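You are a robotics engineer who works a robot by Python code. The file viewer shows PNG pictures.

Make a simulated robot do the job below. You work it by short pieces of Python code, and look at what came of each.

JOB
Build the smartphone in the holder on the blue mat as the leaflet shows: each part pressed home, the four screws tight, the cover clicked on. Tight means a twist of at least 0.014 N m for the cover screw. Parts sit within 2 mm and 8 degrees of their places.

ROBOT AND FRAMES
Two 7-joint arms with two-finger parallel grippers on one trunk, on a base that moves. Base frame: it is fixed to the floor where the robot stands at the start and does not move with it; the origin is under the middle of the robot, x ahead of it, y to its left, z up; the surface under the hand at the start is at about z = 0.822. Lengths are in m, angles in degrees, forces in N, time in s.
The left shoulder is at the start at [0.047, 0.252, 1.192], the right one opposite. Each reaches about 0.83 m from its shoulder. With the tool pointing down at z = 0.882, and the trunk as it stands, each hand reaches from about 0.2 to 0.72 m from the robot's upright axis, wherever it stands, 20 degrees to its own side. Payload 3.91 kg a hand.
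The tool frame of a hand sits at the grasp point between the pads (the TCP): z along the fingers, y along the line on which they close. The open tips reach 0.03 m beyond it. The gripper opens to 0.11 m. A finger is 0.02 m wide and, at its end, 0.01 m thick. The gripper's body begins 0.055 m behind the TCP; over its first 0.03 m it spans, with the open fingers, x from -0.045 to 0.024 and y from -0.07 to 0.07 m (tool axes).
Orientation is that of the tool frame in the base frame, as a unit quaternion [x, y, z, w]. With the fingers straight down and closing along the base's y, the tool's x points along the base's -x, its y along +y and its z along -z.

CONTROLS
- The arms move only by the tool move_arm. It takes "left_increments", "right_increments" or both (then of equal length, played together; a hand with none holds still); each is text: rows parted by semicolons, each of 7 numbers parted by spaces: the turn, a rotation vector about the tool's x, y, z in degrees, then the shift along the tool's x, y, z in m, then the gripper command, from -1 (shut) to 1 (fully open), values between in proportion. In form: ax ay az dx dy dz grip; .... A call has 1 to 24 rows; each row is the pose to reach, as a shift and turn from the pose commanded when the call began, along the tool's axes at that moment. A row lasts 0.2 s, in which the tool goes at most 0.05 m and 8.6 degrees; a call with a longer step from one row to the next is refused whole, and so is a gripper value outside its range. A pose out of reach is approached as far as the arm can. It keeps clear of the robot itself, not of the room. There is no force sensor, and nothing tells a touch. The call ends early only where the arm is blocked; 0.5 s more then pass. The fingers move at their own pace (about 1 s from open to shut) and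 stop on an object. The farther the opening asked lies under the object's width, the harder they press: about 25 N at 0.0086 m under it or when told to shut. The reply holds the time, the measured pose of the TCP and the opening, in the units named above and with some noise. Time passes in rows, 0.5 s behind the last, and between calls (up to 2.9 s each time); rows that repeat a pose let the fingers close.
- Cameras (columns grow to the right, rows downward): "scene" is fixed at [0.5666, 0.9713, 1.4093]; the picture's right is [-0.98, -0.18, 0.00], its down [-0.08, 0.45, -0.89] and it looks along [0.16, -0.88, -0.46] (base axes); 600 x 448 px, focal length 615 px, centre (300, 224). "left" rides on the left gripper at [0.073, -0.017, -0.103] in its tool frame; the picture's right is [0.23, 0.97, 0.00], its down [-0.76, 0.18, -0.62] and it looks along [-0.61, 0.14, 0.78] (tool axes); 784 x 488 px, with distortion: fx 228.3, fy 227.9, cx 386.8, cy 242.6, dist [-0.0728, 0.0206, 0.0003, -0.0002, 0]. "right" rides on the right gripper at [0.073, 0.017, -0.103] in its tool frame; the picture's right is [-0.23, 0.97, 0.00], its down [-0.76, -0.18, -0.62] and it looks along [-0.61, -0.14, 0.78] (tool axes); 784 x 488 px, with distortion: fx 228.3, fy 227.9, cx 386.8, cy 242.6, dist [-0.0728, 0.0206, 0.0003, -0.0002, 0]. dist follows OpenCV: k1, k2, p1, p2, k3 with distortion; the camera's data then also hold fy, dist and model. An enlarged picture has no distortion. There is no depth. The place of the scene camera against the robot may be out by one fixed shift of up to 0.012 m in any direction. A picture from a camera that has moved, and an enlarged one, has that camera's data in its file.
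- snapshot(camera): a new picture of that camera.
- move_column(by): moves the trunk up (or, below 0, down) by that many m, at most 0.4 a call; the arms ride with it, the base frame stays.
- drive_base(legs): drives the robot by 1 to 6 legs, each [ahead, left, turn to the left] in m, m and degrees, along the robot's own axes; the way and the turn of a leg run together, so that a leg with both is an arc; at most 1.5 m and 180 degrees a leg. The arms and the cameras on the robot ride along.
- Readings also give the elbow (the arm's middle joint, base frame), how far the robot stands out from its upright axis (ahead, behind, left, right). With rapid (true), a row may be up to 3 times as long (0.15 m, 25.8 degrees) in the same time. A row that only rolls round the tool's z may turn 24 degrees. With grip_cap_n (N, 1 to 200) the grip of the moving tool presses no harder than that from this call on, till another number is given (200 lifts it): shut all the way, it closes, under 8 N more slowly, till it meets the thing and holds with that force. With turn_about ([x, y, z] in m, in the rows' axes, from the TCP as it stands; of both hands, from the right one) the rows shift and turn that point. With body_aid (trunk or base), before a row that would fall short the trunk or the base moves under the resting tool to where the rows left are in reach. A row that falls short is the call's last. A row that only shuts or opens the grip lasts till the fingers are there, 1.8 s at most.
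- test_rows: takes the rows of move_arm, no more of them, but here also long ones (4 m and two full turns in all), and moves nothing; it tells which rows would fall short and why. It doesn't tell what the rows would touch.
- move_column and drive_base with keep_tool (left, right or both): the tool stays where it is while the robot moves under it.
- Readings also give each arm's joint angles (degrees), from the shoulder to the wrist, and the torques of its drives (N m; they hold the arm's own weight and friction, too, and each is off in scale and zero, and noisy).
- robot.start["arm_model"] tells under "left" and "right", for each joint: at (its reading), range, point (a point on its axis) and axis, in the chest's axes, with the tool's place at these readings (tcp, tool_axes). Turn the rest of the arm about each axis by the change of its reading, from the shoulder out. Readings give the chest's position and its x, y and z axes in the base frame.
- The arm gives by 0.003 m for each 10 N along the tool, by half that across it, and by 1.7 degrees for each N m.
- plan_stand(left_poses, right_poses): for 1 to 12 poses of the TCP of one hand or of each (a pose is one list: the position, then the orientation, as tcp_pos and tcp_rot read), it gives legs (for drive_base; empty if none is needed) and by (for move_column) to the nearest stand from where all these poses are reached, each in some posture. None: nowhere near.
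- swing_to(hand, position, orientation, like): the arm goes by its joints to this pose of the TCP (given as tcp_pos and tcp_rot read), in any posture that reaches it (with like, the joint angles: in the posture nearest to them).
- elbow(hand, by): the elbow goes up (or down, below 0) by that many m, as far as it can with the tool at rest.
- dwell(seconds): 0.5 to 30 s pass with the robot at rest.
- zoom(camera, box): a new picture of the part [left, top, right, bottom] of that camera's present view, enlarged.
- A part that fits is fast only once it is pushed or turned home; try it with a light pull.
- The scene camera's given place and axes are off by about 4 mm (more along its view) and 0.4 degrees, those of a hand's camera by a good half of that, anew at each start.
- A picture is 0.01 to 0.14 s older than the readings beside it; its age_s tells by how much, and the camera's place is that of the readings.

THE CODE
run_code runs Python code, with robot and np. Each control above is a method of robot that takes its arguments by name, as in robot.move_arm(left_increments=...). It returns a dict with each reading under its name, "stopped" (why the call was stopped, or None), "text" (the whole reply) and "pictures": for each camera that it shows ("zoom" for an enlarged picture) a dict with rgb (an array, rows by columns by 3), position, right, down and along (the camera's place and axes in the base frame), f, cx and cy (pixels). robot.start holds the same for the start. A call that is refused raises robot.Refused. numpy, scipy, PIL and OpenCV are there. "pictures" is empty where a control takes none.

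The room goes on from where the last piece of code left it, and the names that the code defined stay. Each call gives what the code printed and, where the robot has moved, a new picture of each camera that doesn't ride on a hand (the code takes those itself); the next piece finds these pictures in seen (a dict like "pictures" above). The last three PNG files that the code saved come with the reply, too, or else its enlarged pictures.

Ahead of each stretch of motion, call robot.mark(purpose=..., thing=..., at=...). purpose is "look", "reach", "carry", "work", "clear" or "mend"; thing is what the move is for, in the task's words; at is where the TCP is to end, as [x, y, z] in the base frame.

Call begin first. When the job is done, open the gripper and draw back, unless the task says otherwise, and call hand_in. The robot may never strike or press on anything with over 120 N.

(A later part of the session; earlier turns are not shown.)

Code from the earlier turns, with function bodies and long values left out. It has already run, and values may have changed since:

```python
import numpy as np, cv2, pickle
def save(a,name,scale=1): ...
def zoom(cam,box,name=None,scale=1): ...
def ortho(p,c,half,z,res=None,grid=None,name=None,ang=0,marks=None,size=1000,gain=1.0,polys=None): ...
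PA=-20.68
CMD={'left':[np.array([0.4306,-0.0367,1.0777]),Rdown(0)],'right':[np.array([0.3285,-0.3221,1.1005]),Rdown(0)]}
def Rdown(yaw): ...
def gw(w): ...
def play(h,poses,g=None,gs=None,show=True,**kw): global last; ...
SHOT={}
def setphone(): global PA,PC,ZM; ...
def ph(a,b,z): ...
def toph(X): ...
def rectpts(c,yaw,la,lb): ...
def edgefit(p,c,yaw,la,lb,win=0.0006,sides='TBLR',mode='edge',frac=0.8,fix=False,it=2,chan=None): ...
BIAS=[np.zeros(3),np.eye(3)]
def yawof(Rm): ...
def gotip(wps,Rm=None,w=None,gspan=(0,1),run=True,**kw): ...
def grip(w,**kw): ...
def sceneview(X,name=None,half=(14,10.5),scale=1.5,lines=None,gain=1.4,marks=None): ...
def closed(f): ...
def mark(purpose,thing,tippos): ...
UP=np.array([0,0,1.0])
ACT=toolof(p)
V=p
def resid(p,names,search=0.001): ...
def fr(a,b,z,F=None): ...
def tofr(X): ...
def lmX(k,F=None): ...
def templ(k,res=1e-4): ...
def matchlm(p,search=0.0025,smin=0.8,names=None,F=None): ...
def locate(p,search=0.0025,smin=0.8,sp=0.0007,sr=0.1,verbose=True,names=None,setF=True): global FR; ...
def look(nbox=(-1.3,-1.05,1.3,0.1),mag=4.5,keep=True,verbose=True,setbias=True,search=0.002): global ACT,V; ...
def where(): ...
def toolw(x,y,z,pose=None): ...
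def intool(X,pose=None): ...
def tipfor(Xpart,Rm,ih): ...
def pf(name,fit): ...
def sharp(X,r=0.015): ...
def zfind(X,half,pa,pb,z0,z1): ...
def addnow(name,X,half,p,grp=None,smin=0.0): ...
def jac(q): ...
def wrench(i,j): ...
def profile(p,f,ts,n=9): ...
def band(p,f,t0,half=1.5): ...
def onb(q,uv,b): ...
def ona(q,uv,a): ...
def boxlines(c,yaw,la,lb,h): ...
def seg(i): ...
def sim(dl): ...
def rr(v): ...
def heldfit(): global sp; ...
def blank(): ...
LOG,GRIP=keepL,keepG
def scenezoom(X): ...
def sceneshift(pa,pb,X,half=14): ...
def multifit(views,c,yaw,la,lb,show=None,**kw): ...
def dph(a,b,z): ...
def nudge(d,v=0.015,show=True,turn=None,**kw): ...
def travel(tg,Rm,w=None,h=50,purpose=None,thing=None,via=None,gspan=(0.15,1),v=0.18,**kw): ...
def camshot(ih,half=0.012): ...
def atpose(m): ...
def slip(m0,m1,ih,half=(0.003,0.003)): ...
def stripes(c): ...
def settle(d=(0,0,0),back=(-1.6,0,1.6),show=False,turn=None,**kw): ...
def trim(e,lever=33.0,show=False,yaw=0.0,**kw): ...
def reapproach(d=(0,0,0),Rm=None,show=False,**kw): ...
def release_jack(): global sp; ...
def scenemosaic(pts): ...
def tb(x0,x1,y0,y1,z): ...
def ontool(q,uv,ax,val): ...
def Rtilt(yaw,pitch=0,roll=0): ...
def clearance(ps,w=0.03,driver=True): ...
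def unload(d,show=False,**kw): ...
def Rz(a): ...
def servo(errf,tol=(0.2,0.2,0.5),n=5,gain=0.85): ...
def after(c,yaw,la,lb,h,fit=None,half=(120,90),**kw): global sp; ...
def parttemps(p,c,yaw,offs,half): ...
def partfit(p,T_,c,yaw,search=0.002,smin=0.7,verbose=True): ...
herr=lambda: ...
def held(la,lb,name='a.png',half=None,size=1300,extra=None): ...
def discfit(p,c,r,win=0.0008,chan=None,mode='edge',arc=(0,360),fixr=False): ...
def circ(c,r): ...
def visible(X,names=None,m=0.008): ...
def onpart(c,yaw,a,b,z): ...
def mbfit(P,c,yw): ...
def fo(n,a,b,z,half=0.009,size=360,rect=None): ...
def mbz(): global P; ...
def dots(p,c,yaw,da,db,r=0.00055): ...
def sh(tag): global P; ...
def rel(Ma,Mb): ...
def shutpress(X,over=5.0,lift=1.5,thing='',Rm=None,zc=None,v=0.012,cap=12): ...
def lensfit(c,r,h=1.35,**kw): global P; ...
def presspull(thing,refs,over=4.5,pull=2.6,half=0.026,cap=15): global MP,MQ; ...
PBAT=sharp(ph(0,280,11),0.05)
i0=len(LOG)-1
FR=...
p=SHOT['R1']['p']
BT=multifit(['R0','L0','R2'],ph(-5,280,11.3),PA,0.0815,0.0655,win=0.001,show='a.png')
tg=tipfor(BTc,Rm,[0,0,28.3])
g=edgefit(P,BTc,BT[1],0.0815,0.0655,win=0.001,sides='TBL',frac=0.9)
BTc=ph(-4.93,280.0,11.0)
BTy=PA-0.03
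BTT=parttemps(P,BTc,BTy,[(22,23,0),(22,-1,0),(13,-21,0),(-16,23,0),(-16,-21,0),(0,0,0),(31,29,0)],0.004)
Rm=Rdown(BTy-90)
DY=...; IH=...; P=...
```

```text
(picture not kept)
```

```python
TGT=(-6.47,0.13); ZT=25.0
Rm=Rdown(PA+FR[2]-DY); BIAS[0]=np.array([0.0006,-0.0002,-0.0007])
mark('carry','battery',tipfor(fr(*TGT,21.1),Rm,IH))
travel(tipfor(fr(*TGT,ZT),Rm,IH),Rm,h=44,v=0.16); look()
c=toolw(*IH); P=sharp(c,0.05); r_=partfit(P,BTT,c,yawof(ACT[1])+DY); print(intool(r_[0]).round(2),r_[1]-yawof(ACT[1]),herr().round(2))
ortho(P,c,0.058,c[2],size=1200,ang=PA,polys=[rectpts(c,r_[1],0.082,0.066)],gain=1.2,name='c.png');
```

```text
t 206.7 tcp [ 0.4119 -0.1998  0.8747] -cmd mm [ 0.1 -0.6  0.1] rot err [-0.01  0.1  -0.36] w 0.0813 q [68.7, 68.0, -66.2, 124.0, -110.9, 85.5, -15.5] elb [0.2093, -0.4316, 1.1035] chest [0.069, 0.1192, 1.2]
located on 15 of 18 (3 frame) median 0.06 shift [-0.2  0.2 -0.5] turn [ 0.03 -0.01 -0.06] FR [ 0.29  0.37 -0.  ]
R155 tip(frame) [-6.78 -0.76 23.88] yaw-PA -90.15 tilt [-0.13  0.19] act-cmd mm [-0.34 -1.2   0.11]
part fr [-6.92 -1.17 25.81] yaw-frame -0.07 n 7 res [-0.03 -0.07 -0.02  0.01  0.06  0.14 -0.08 -0.05  0.09  0.1   0.01  0.02 -0.01 -0.05]
[-0.41 -0.15 28.07] 90.0680624122594 [ 0.44  1.33 -0.81]
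at 207 s; pictures: scene, c.png
```

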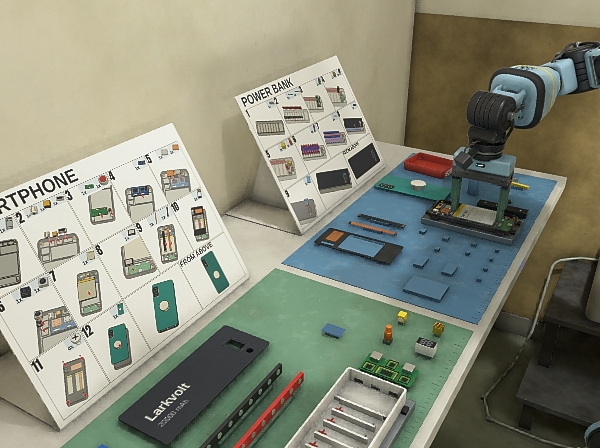

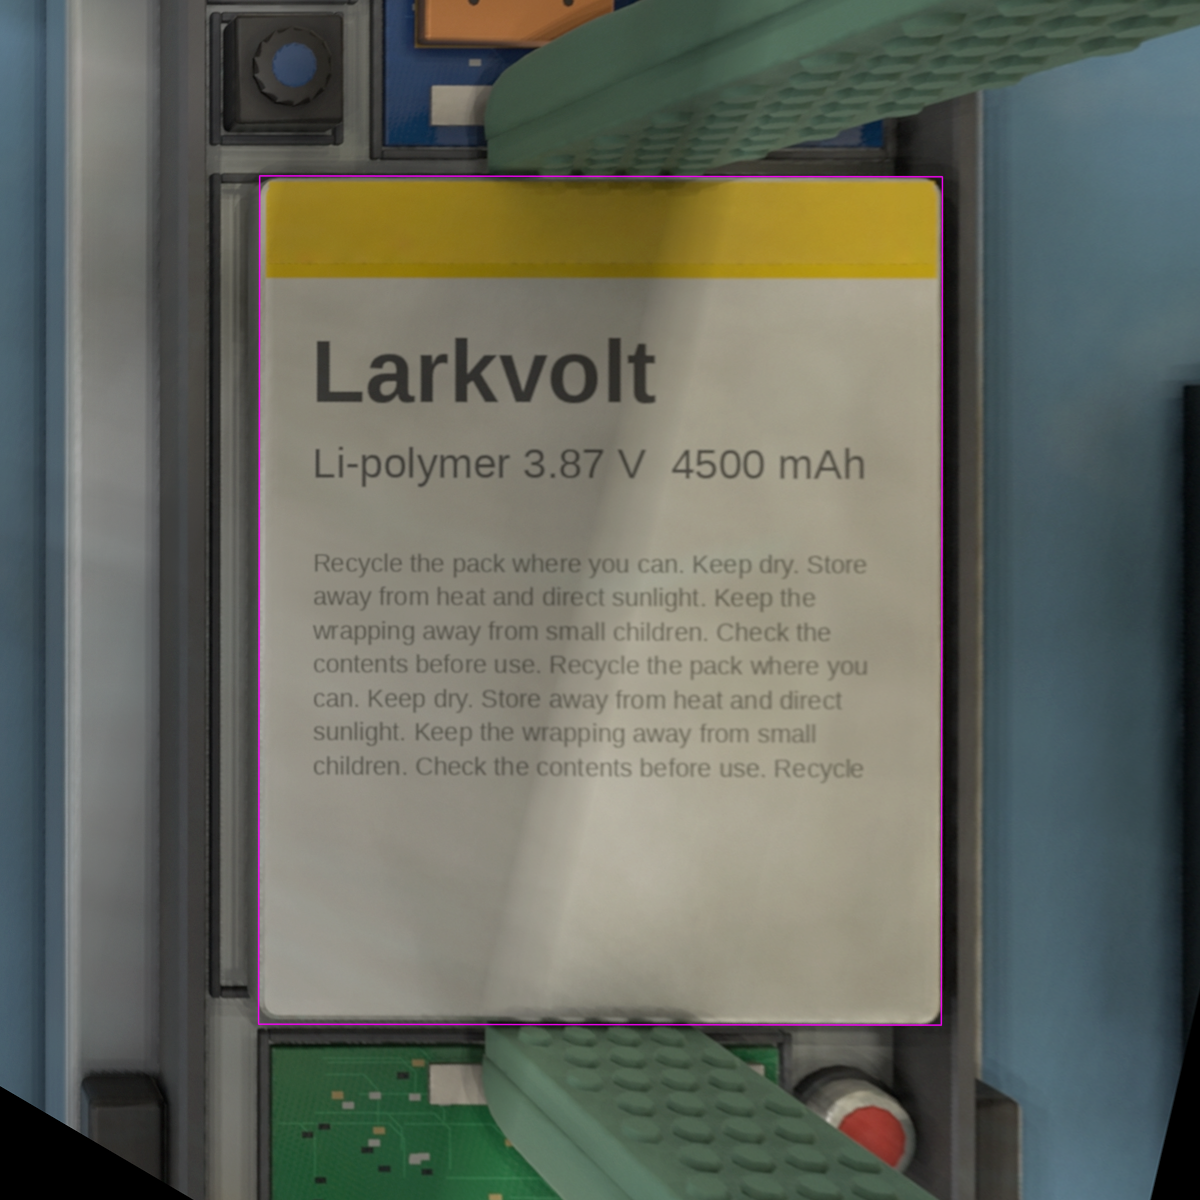

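```python
ZT=23.4
addnow('camBlens',fr(45.55,27.6,23.05),0.0035,V,grp='phone'); addnow('gdots',fr(-60.5,19,18.15),0.005,V,grp='phone')
ok=servo(herr,tol=(0.35,0.35,0.8),n=2,gain=0.8); where()
e=herr(); i0=len(LOG)-1
nudge(dph(e[0]*0.5,e[1]*0.5,e[2]-2.6),v=0.008); look(setbias=False); ZT=21.1; print(herr().round(2),wrench(i0,len(LOG)-1))
c=toolw(*IH); P=sharp(c,0.05); r_=partfit(P,BTT,c,yawof(ACT[1])+DY); print(intool(r_[0]).round(2),r_[1]-yawof(ACT[1]))
ortho(P,c,0.058,c[2],size=1100,ang=PA,polys=[rectpts(fr(*TGT,21.1),PA+FR[2],0.082,0.066)],gain=1.2,name='c.png');
```

```text
err [ 0.44  1.33 -2.41] bias [-0.34 -1.2   0.11] FR [ 0.29  0.37 -0.  ]
  err [-0.22 -0.35 -0.63] bias [ 0.25 -0.74  0.26] FR [ 0.38  0.4  -0.  ]
R156 tip(frame) [-6.11  0.92 22.1 ] yaw-PA -90.14 tilt [-0.13  0.16] act-cmd mm [ 0.25 -0.74  0.26]
t 208.4 tcp [ 0.4125 -0.1988  0.8717] -cmd mm [ 0.1 -0.3  2.3] rot err [ 0.03 -0.15 -0.2 ] w 0.0813 q [68.3, 67.5, -66.3, 123.6, -111.5, 85.2, -15.4] elb [0.2091, -0.4301, 1.1022] chest [0.0687, 0.1192, 1.2001]
located on 17 of 19 (3 frame) median 0.05 shift [-1.2 -0.4  0.9] turn [-0.01  0.   -0.03] FR [ 0.35  0.47 -0.  ]
R157 tip(frame) [-6.28  1.24 20.23] yaw-PA -90.17 tilt [-0.08  0.08] act-cmd mm [ 0.33 -0.21  1.62]
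[-0.05 -0.67 -1.06] [ 1.3313 -0.9738 -6.4738]
part fr [-6.43  0.72 22.16] yaw-frame -0.14 n 7 res [ 0.02  0.02 -0.   -0.   -0.04 -0.07  0.07  0.01 -0.06 -0.06  0.    0.    0.01  0.09]
[-0.52 -0.15 28.07] 90.02451578485878
at 208 s; pictures: scene, c.png
```

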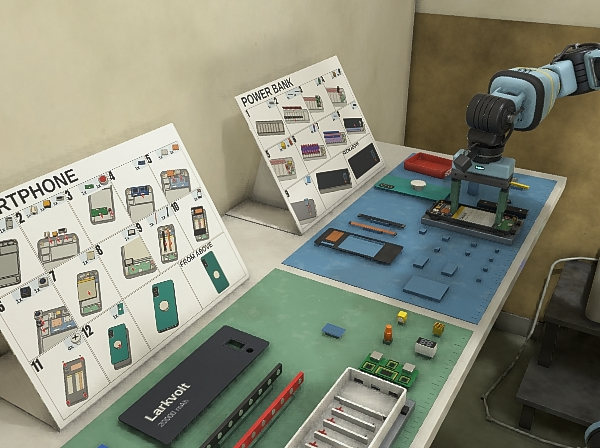

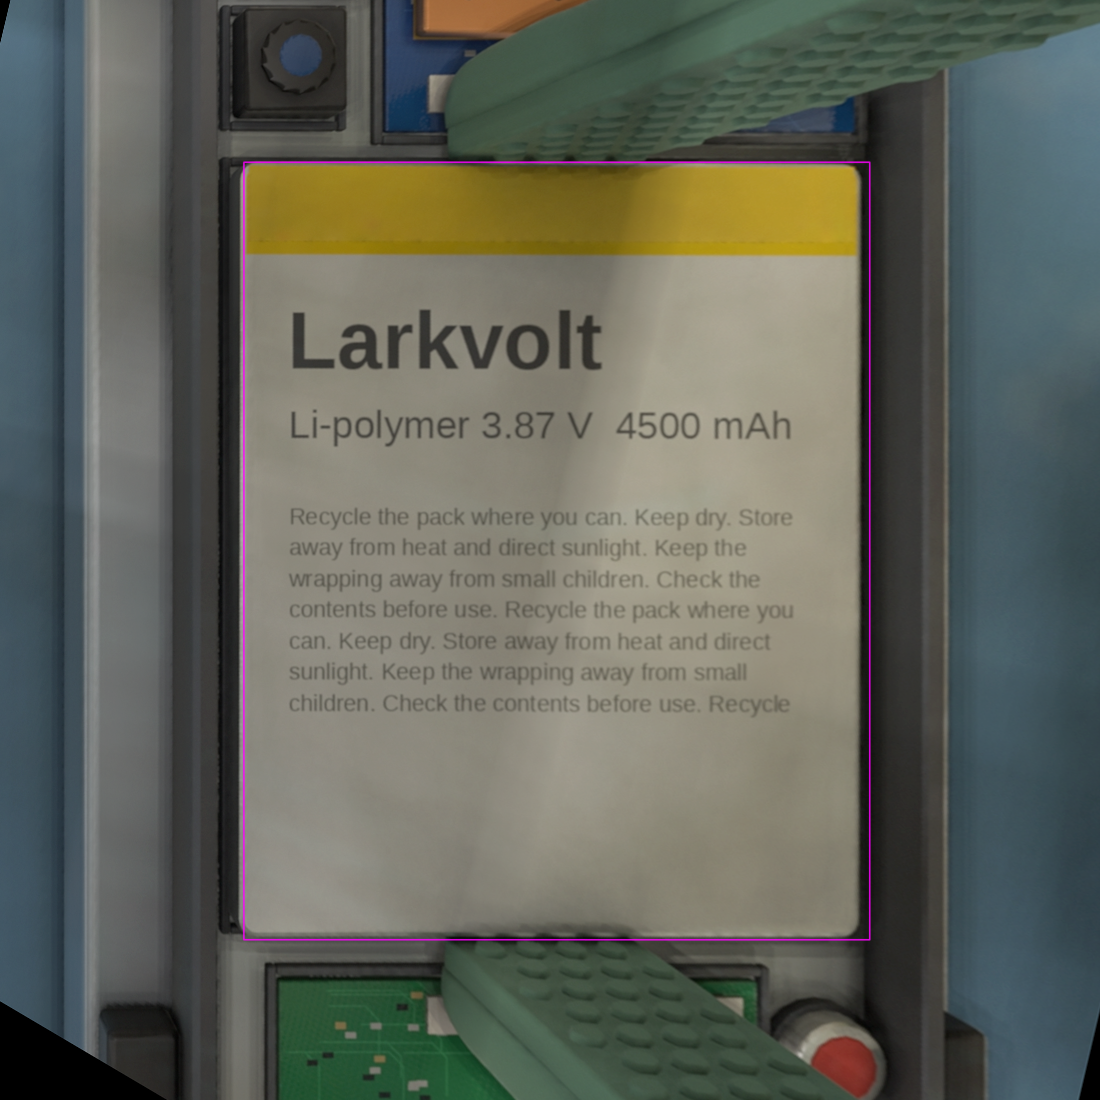

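```python
nudge(dph(0,-1.0,0.5),v=0.008); look(setbias=False); print(herr().round(2),wrench(i0,len(LOG)-1))
c=toolw(*IH); P=sharp(c,0.05); r_=partfit(P,BTT,c,yawof(ACT[1])+DY); print(intool(r_[0]).round(2),r_[1]-yawof(ACT[1]))
ortho(P,c,0.058,ZM+0.0211,size=1100,ang=PA,polys=[rectpts(fr(*TGT,21.1),PA+FR[2],0.082,0.066)],gain=1.2,name='c.png');
```

```text
t 209.0 tcp [ 0.4126 -0.1991  0.8716] -cmd mm [0.6 0.3 1.7] rot err [ 0.06  0.01 -0.2 ] w 0.0813 q [68.3, 67.6, -66.3, 123.5, -111.4, 85.1, -15.6] elb [0.2117, -0.4286, 1.1004] chest [0.0688, 0.1194, 1.2]
located on 16 of 18 (3 frame) median 0.06 shift [-1.2 -0.4  0.8] turn [ 0.01  0.   -0.03] FR [ 0.38  0.47 -0.  ]
R158 tip(frame) [-6.06  0.95 20.1 ] yaw-PA -90.11 tilt [-0.04  0.07] act-cmd mm [0.81 0.35 0.99]
[-0.27 -0.37 -0.93] [ 1.2089 -1.8952 -3.8699]
part fr [-6.22  0.4  22.03] yaw-frame -0.07 n 7 res [ 0.02  0.04  0.   -0.01 -0.06 -0.13  0.1   0.04 -0.09 -0.12  0.01 -0.    0.    0.12]
[-0.55 -0.16 28.07] 90.03587578760101
at 209 s; pictures: scene, c.png
```

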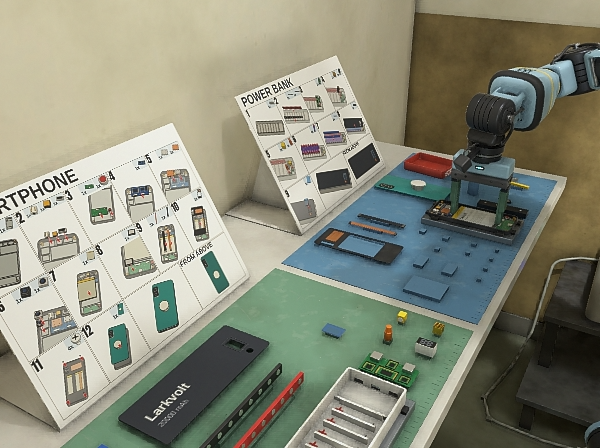

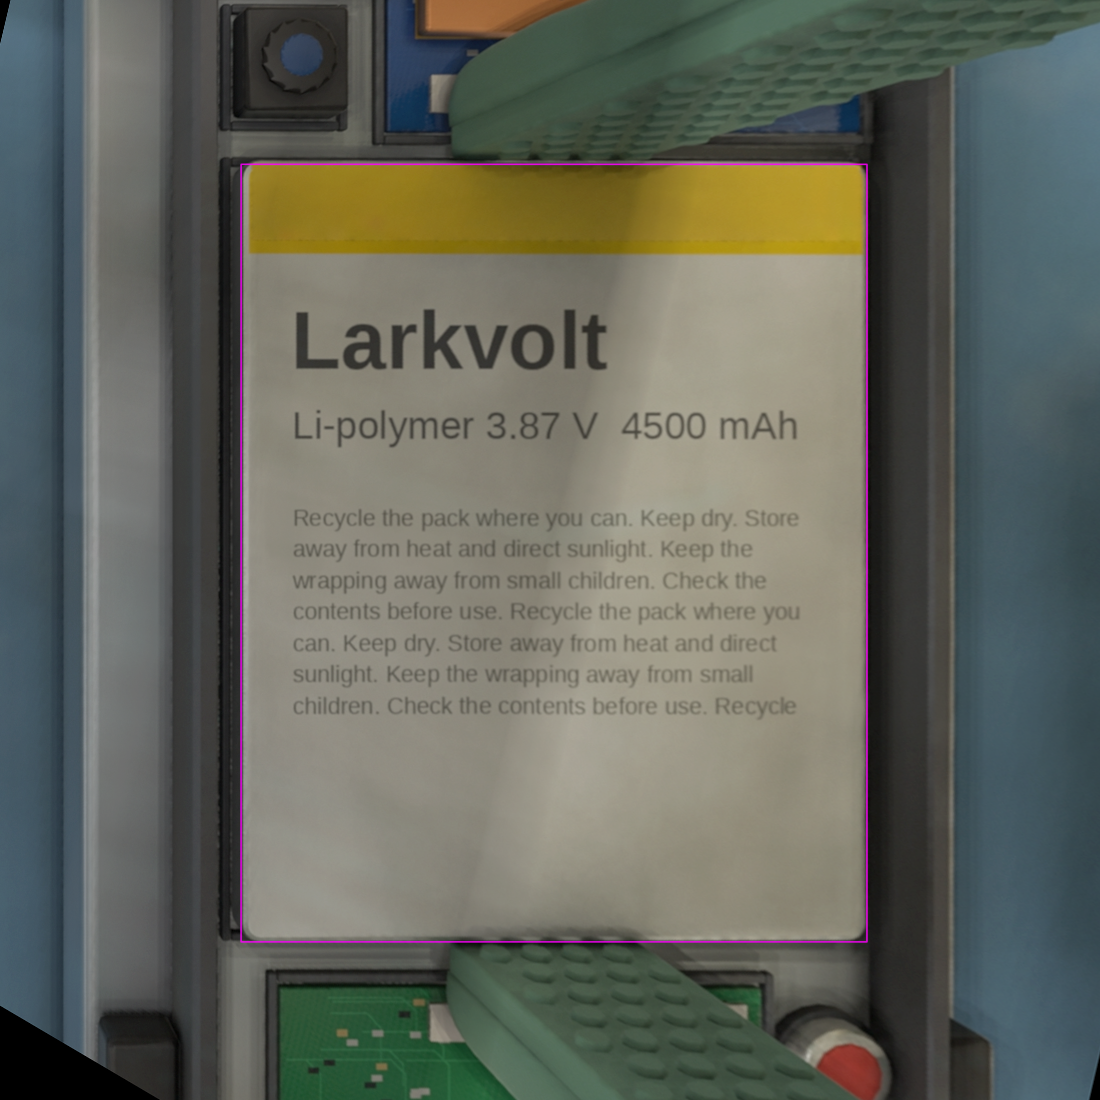

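```python
nudge(dph(-0.4,-0.6,-0.3),v=0.008); look(setbias=False); print(herr().round(2),wrench(i0,len(LOG)-1))
c=toolw(*IH); P=sharp(c,0.05); r_=partfit(P,BTT,c,yawof(ACT[1])+DY); print(intool(r_[0]).round(2),r_[1]-yawof(ACT[1]))
ortho(P,c,0.058,ZM+0.0211,size=1100,ang=PA,polys=[rectpts(fr(*TGT,21.1),PA+FR[2],0.082,0.066)],gain=1.2,name='c.png');
```

```text
t 209.4 tcp [ 0.4117 -0.1991  0.8704] -cmd mm [0.3 0.7 0.8] rot err [-0.17  0.13 -0.2 ] w 0.0813 q [68.2, 67.7, -66.3, 123.6, -111.6, 85.1, -15.5] elb [0.2092, -0.4285, 1.1004] chest [0.069, 0.1193, 1.2]
located on 16 of 18 (4 frame) median 0.06 shift [-1.   0.2 -0. ] turn [-0.1   0.01 -0.05] FR [ 0.32 -0.25  0.01]
R159 tip(frame) [-6.33  0.35 19.41] yaw-PA -90.14 tilt [-0.21  0.08] act-cmd mm [ 0.62 -0.26  0.6 ]
[-0.    0.22 -0.25] [ 0.9153 -0.9961 -2.7385]
part fr [-6.47 -0.16 21.35] yaw-frame -0.14 n 7 res [ 0.02  0.02 -0.02 -0.   -0.02 -0.06  0.11  0.02 -0.04 -0.05  0.02  0.   -0.01  0.05]
[-0.52 -0.14 28.07] 90.01020756701638
at 209 s; pictures: scene, c.png
```

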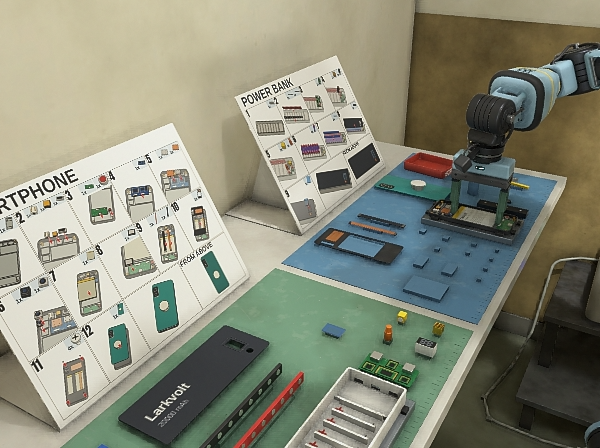

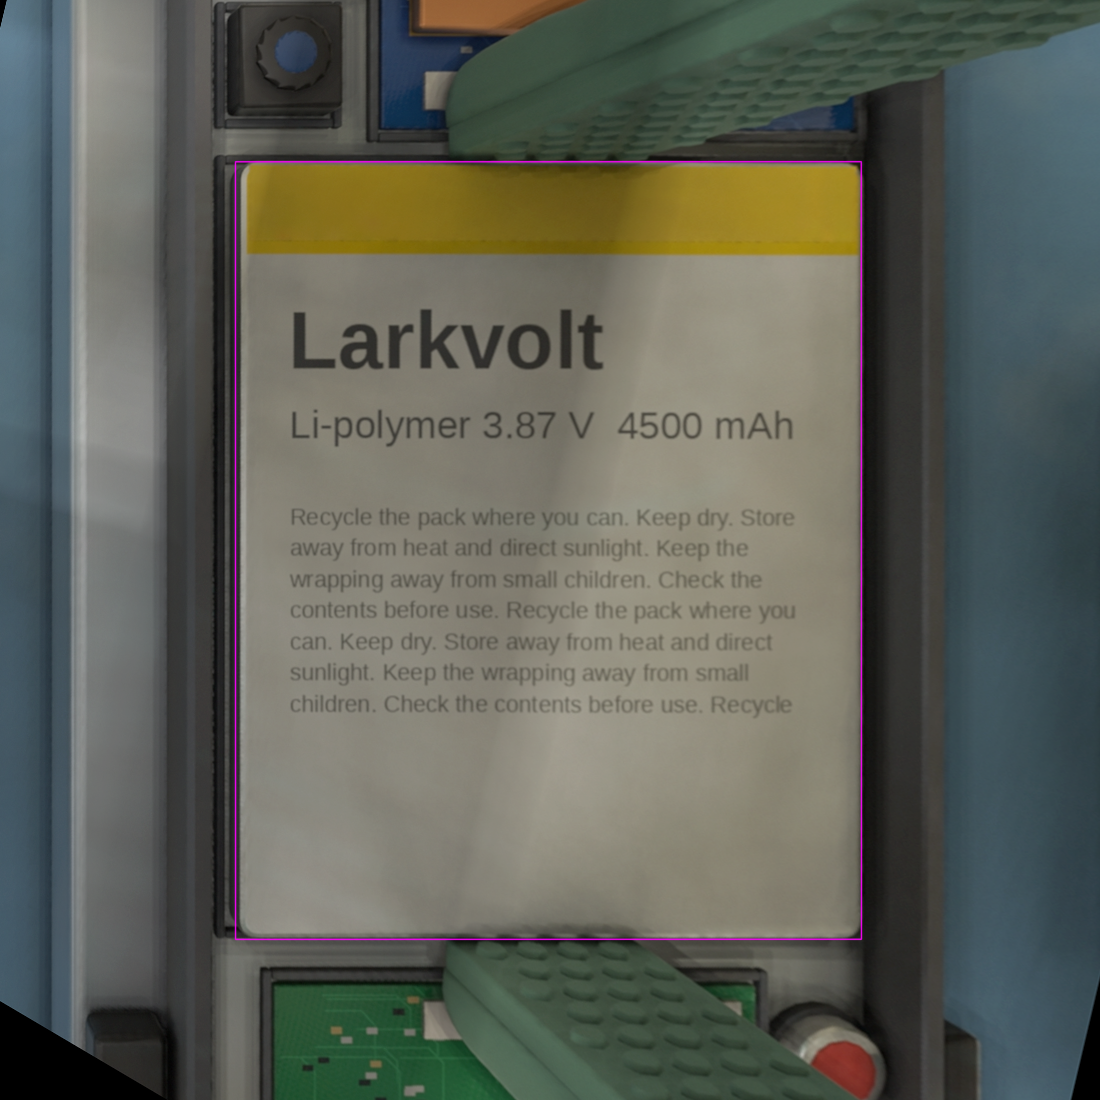

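```python
presspull('battery',[fr(45.55,27.6,23.05),fr(-60.5,19,18.15),fr(35,33.5,18.1)],over=6,pull=2.4,half=0.062,cap=20)
blank()
```

```text
located on 18 of 19 (4 frame) median 0.06 shift [-1.   0.1  0.1] turn [-0.1   0.06 -0.04] FR [ 0.36 -0.27  0.01]
R160 tip(frame) [-6.32  0.43 19.14] yaw-PA -90.18 tilt [-0.33  0.09] act-cmd mm [ 0.7  -0.16  5.72]
located on 17 of 18 (4 frame) median 0.05 shift [-0.6  0.6 -0.1] turn [-0.    0.01 -0.1 ] FR [ 0.11 -0.18  0.13]
R161 tip(frame) [-6.63  0.1  21.31] yaw-PA -89.86 tilt [-0.3   0.08] act-cmd mm [ 0.08 -0.21 -0.22]
rose 2.18 part (array([0.0015, 0.0445]), 1.0) frame [([0.92, -0.17], 0.99), ([1.23, 1.42], 0.96), ([0.05, 0.01], 0.9)]
at 212 s; pictures: scene, none.png
```

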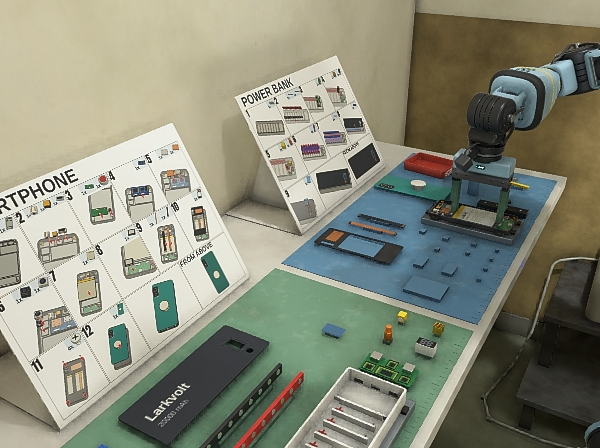

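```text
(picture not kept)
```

```python
mark('mend','battery',tipfor(fr(*TGT,21.1),ACT[1],IH))
p0,R0c=CMD['right']; Rn=Rz(-0.15)@R0c
play('right',[(p0+dph(0,0,z),R0c) for z in (1.5,4,5)]+[(p0+dph(0.1,0.2,z),Rn) for z in (4,2,0.6,0.3)],grip_cap_n=12); look()
IH=np.array([-0.52,-0.12,28.07]); DY=90.02; ZT=23.5
ok=servo(herr,tol=(0.35,0.35,0.7),n=3,gain=0.75); print(ok,'yaw err %.2f'%(PA+FR[2]-yawof(ACT[1])-DY))
if ok:
    grip(0.0855); look()
    P=sharp(fr(*TGT,21.1),0.05)
    for z in (21.1,22.1): r_=partfit(P,BTT,fr(*TGT,z),PA+FR[2])
    sceneview(fr(-35,15,20),'a.png',half=(16,10),scale=1.9,lines=[closed(rectpts(fr(*TGT,21.1),PA+FR[2],0.082,0.066)),closed(rectpts(fr(-66.5,2.4,18.15),PA+FR[2],0.026,0.052))])
else: blank()
```

```text
t 213.0 tcp [ 0.4118 -0.2004  0.8725] -cmd mm [ 0.2 -0.7 -0.1] rot err [-0.17  0.13  0.21] w 0.0815 q [68.2, 67.8, -66.1, 123.8, -111.5, 85.4, -15.7] elb [0.205, -0.4322, 1.1004] chest [0.0696, 0.1207, 1.1989]
located on 16 of 18 (4 frame) median 0.04 shift [-0.6  0.5  0. ] turn [ 0.    0.01 -0.1 ] FR [ 0.1  -0.18  0.14]
R162 tip(frame) [-6.23  0.03 21.06] yaw-PA -89.84 tilt [-0.3   0.08] act-cmd mm [ 0.26 -0.57 -0.78]
  err [-0.12  0.61  0.51] bias [ 0.26 -0.57 -0.78] FR [ 0.1  -0.18  0.14]
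  err [ 0.35 -0.17 -0.28] bias [-0.1  -0.13 -0.38] FR [ 0.09 -0.18  0.13]
  err [-0.26 -0.36 -0.19] bias [ 0.56  0.19 -0.47] FR [0.24 0.15 0.05]
  err [-0.57  0.34 -0.19] bias [ 1.02 -0.38 -0.47] FR [0.38 0.2  0.03]
False yaw err -0.15
at 215 s; pictures: scene, none.png
```

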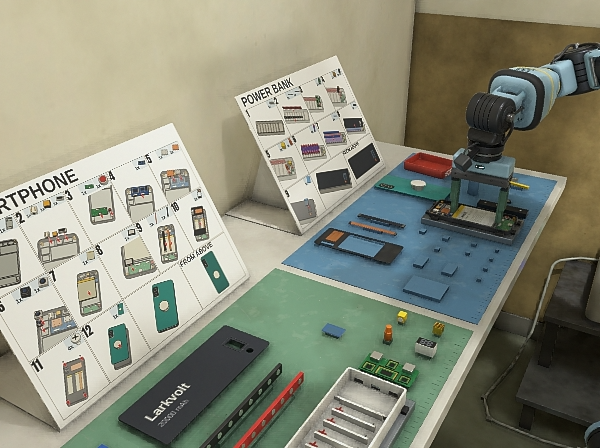

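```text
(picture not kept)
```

```python
grip(0.0855); look()
P=sharp(fr(*TGT,21.1),0.05)
for z in (21.1,22.1): r_=partfit(P,BTT,fr(*TGT,z),PA+FR[2])
sceneview(fr(-35,15,20),'a.png',half=(16,10),scale=1.9,lines=[closed(rectpts(fr(*TGT,21.1),PA+FR[2],0.082,0.066)),closed(rectpts(fr(-66.5,2.4,18.15),PA+FR[2],0.026,0.052))]);
```

```text
t 215.6 tcp [ 0.4128 -0.2004  0.8732] -cmd mm [ 1.1 -0.9  0.2] rot err [-0.17  0.13  0.21] w 0.0852 q [68.3, 67.7, -66.0, 123.7, -111.4, 85.5, -15.8] elb [0.2077, -0.4319, 1.1001] chest [0.0695, 0.1207, 1.1989]
located on 15 of 19 (4 frame) median 0.08 shift [ 0.9 -0.4 -0.5] turn [-0.   -0.07 -0.  ] FR [0.37 0.21 0.03]
R166 tip(frame) [-5.69  0.26 21.79] yaw-PA -89.87 tilt [-0.22  0.03] act-cmd mm [ 1.08 -0.46 -0.44]
part fr [-6.46 -0.63 21.1 ] yaw-frame 0.20 n 7 res [-0.22 -0.08 -0.11  0.13  0.02  0.18  0.06 -0.26  0.22  0.04  0.05 -0.01 -0.33 -0.03]
part fr [-6.36 -0.07 22.1 ] yaw-frame 0.06 n 7 res [-0.01 -0.02 -0.01  0.03 -0.02 -0.01  0.05 -0.03 -0.   -0.    0.02  0.   -0.01  0.04]
at 216 s; pictures: scene, a.png
```

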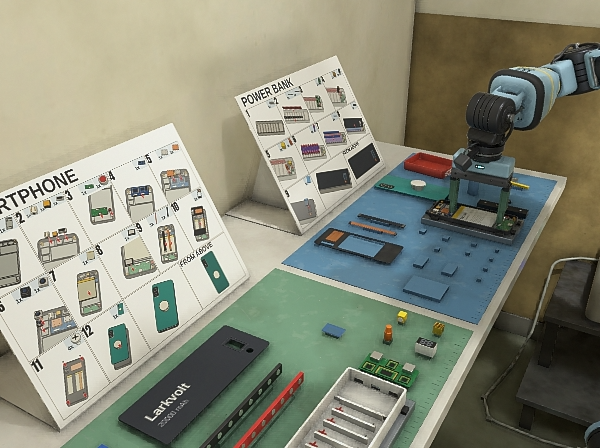

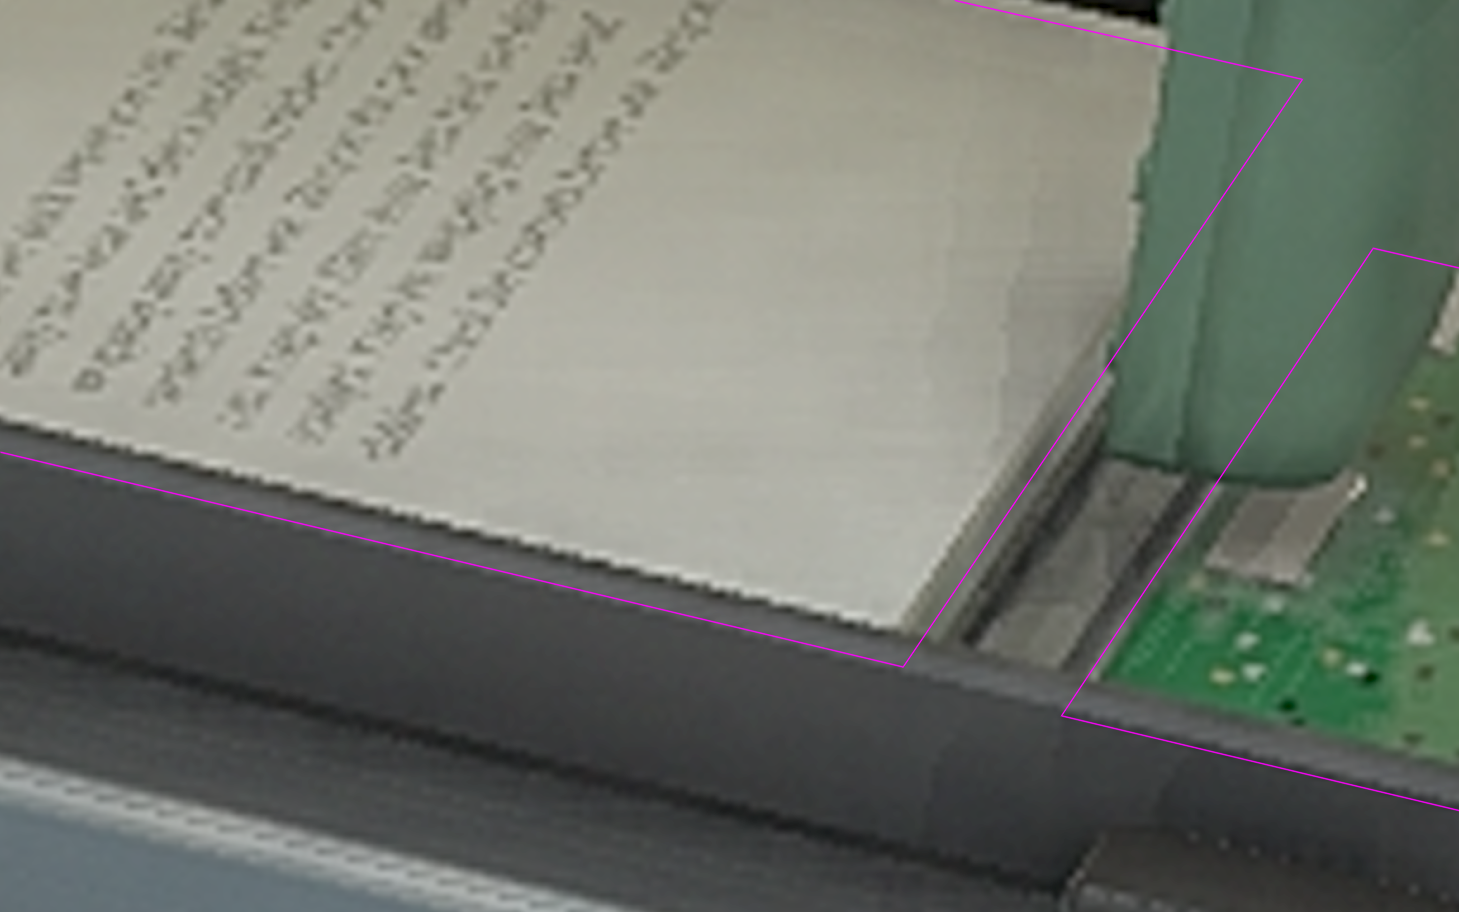

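```python
i0=len(LOG)-1
shutpress(fr(-6.3,0.2,22.0),over=7,zc=26.0,thing='battery',cap=25); print(wrench(i0,len(LOG)-1))
P=sharp(fr(*TGT,21.1),0.05)
for z in (20.8,21.1,21.5): r_=partfit(P,BTT,fr(*TGT,z),PA+FR[2])
Xp=ph(-33,-147,3); print(visible(Xp,m=0.014))
SP=multifit(['R0','R1','R47','R48'],Xp,PA+22.7,0.021,0.0155,win=0.0012,show='a.png')
z=zoom('scene',[78,236,138,311]); save(cv2.resize(z['rgb'],None,fx=2.6,fy=2.6,interpolation=cv2.INTER_CUBIC),'b.png')
z=zoom('scene',[140,210,200,275]); save(cv2.resize(z['rgb'],None,fx=2.6,fy=2.6,interpolation=cv2.INTER_CUBIC),'c.png')
```

```text
t 218.4 tcp [ 0.4103 -0.2003  0.872 ] -cmd mm [-0.8 -1.   5.8] rot err [-0.1   0.04  0.21] w 0.0 q [68.0, 67.7, -65.8, 123.7, -111.4, 85.4, -15.8] elb [0.2062, -0.4298, 1.0954] chest [0.0679, 0.1218, 1.2]
located on 20 of 22 (7 frame) median 0.06 shift [-0.   1.1  0.9] turn [-0.01 -0.08 -0.03] FR [0.37 0.24 0.01]
R167 tip(frame) [-7.39  0.01 21.72] yaw-PA -89.88 tilt [-0.16  0.03] act-cmd mm [-0.   -0.25  6.28]
[  5.0221   0.836  -17.3484]
part fr [-6.51 -0.08 20.8 ] yaw-frame 0.05 n 4 res [-0.01 -0.04 -0.02  0.03  0.09 -0.03 -0.01  0.04]
part fr [-6.51  0.04 21.1 ] yaw-frame 0.07 n 4 res [-0.01 -0.03 -0.02 -0.02  0.01 -0.    0.02  0.07]
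part fr [-6.5   0.19 21.5 ] yaw-frame 0.09 n 4 res [ 0.02 -0.03 -0.02 -0.09 -0.07  0.03  0.09  0.09]
['S0', 'R0', 'R1', 'R47', 'R48', 'R86', 'R87']
ph [ -33.01 -146.87    2.73] yaw-PA [23.18 23.04 23.08 23.04] size 20.98 x 15.70 miss [0.15 0.25 0.11 0.12]
at 218 s; pictures: scene, a.png, b.png, c.png
```

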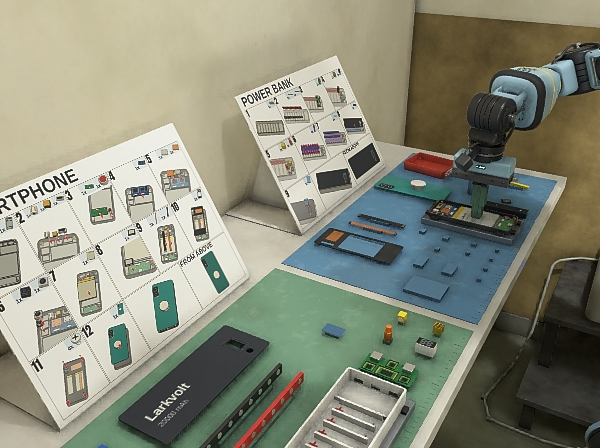

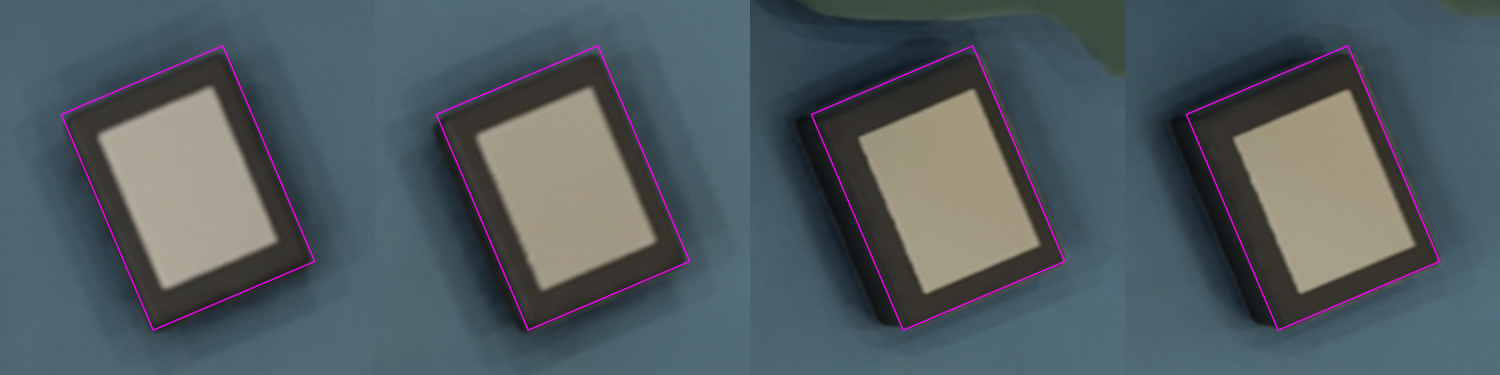

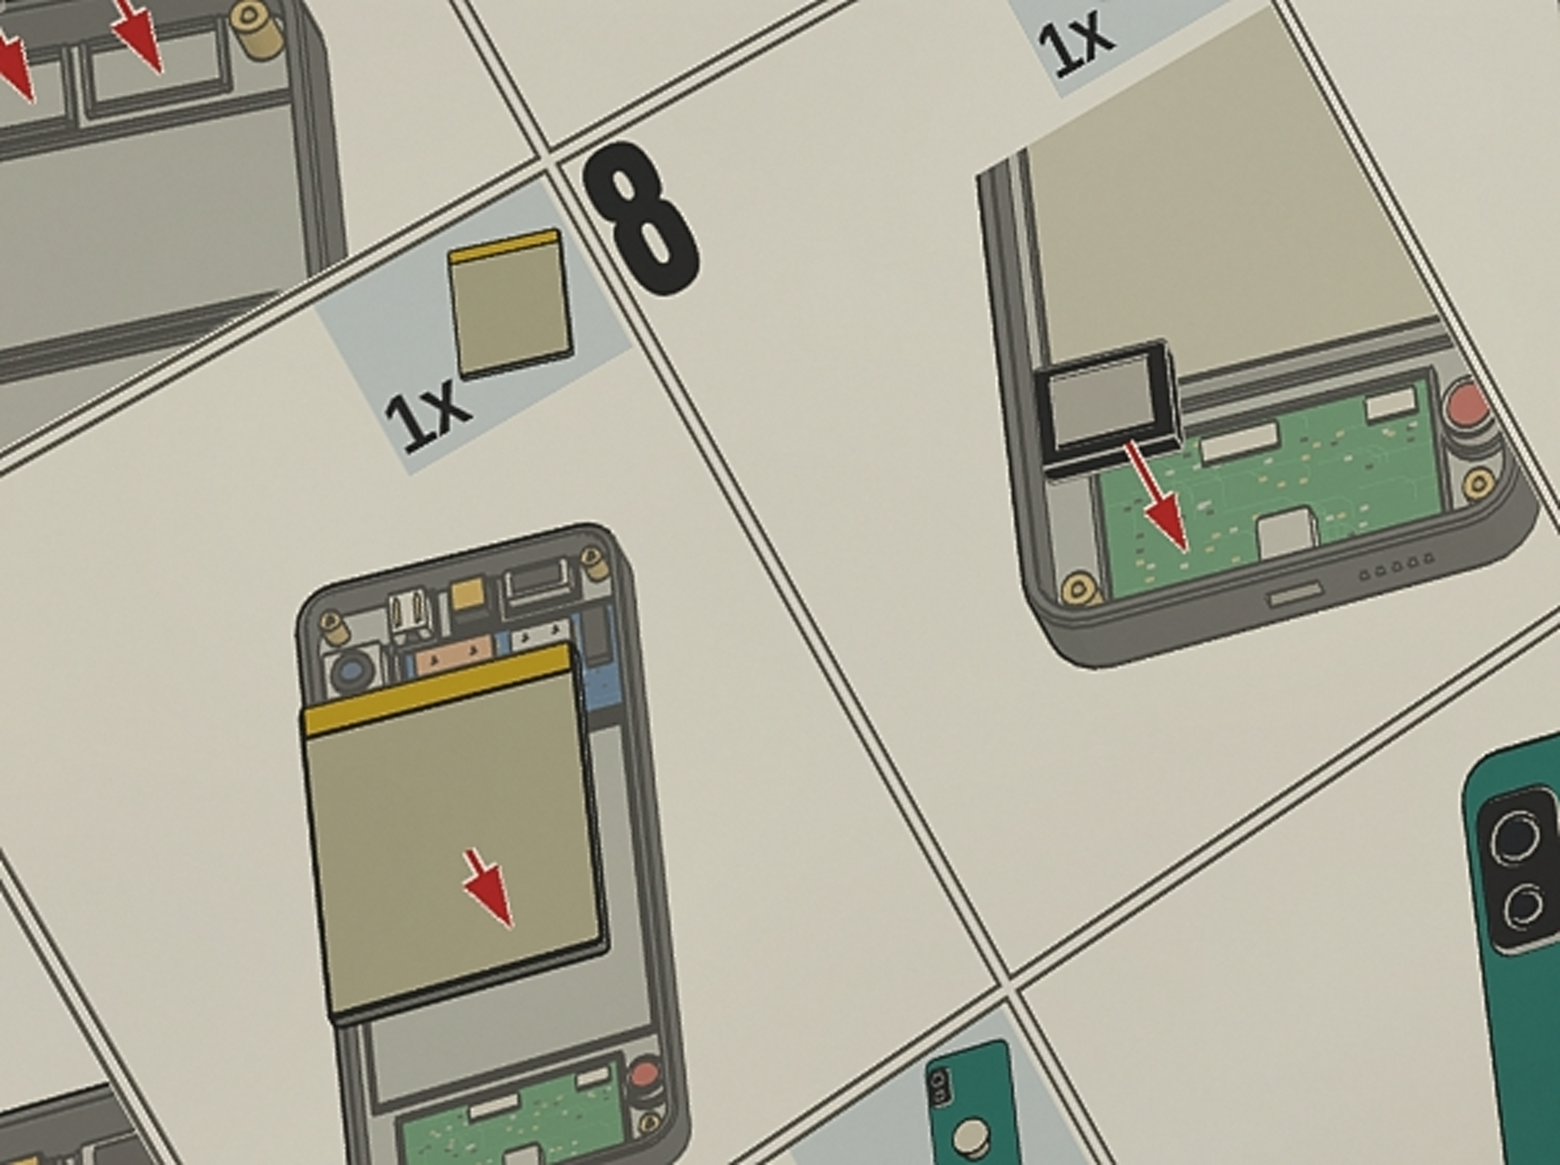

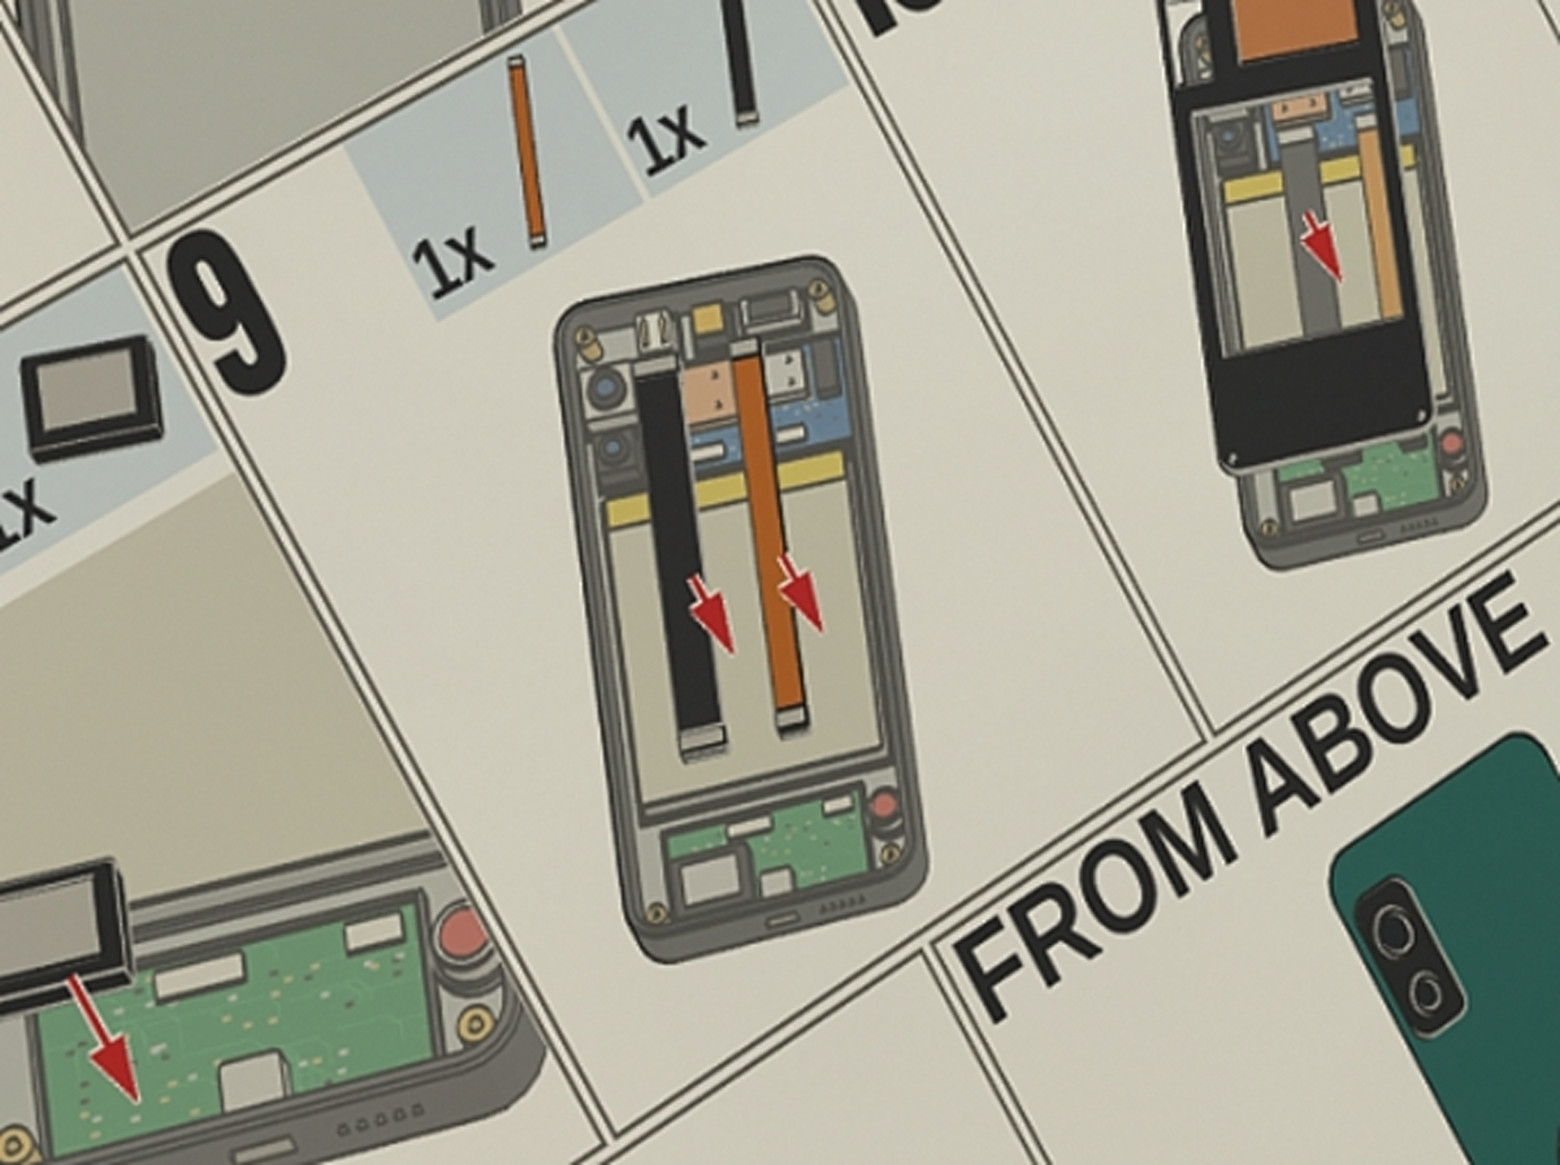

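```python
def lz(box,n=4):
    zs=[zoom('scene',box) for _ in range(n)]; z=dict(zs[0]); z['rgb']=np.mean([q['rgb'].astype(np.float32) for q in zs],0).astype(np.uint8); return z
Z9=lz([156,222,196,266]); Z8=lz([112,244,142,266]); Z10=lz([180,222,204,246])
print(Z9['rgb'].shape,Z9['f'],Z8['rgb'].shape,Z8['f'],Z10['rgb'].shape)
def gridded(im,s,step=50):
    o=cv2.resize(im,None,fx=s,fy=s,interpolation=cv2.INTER_CUBIC)
    for x in range(0,im.shape[1],step): cv2.line(o,(int((x+.5)*s),0),(int((x+.5)*s),10),(255,0,0),1); cv2.putText(o,str(x),(int(x*s)+3,22),0,0.45,(255,0,0),1)
    for y in range(0,im.shape[0],step): cv2.line(o,(0,int((y+.5)*s)),(10,int((y+.5)*s)),(255,0,0),1); cv2.putText(o,str(y),(12,int(y*s)+5),0,0.45,(255,0,0),1)
    return o
save(gridded(Z9['rgb'],2.5),'a.png'); save(gridded(Z8['rgb'],2.5),'b.png'); save(gridded(Z10['rgb'],2),'c.png')
```

```text
(448, 600, 3) 6266.2 (448, 600, 3) 9847.0 (448, 600, 3)
at 218 s; pictures: a.png, b.png, c.png
```

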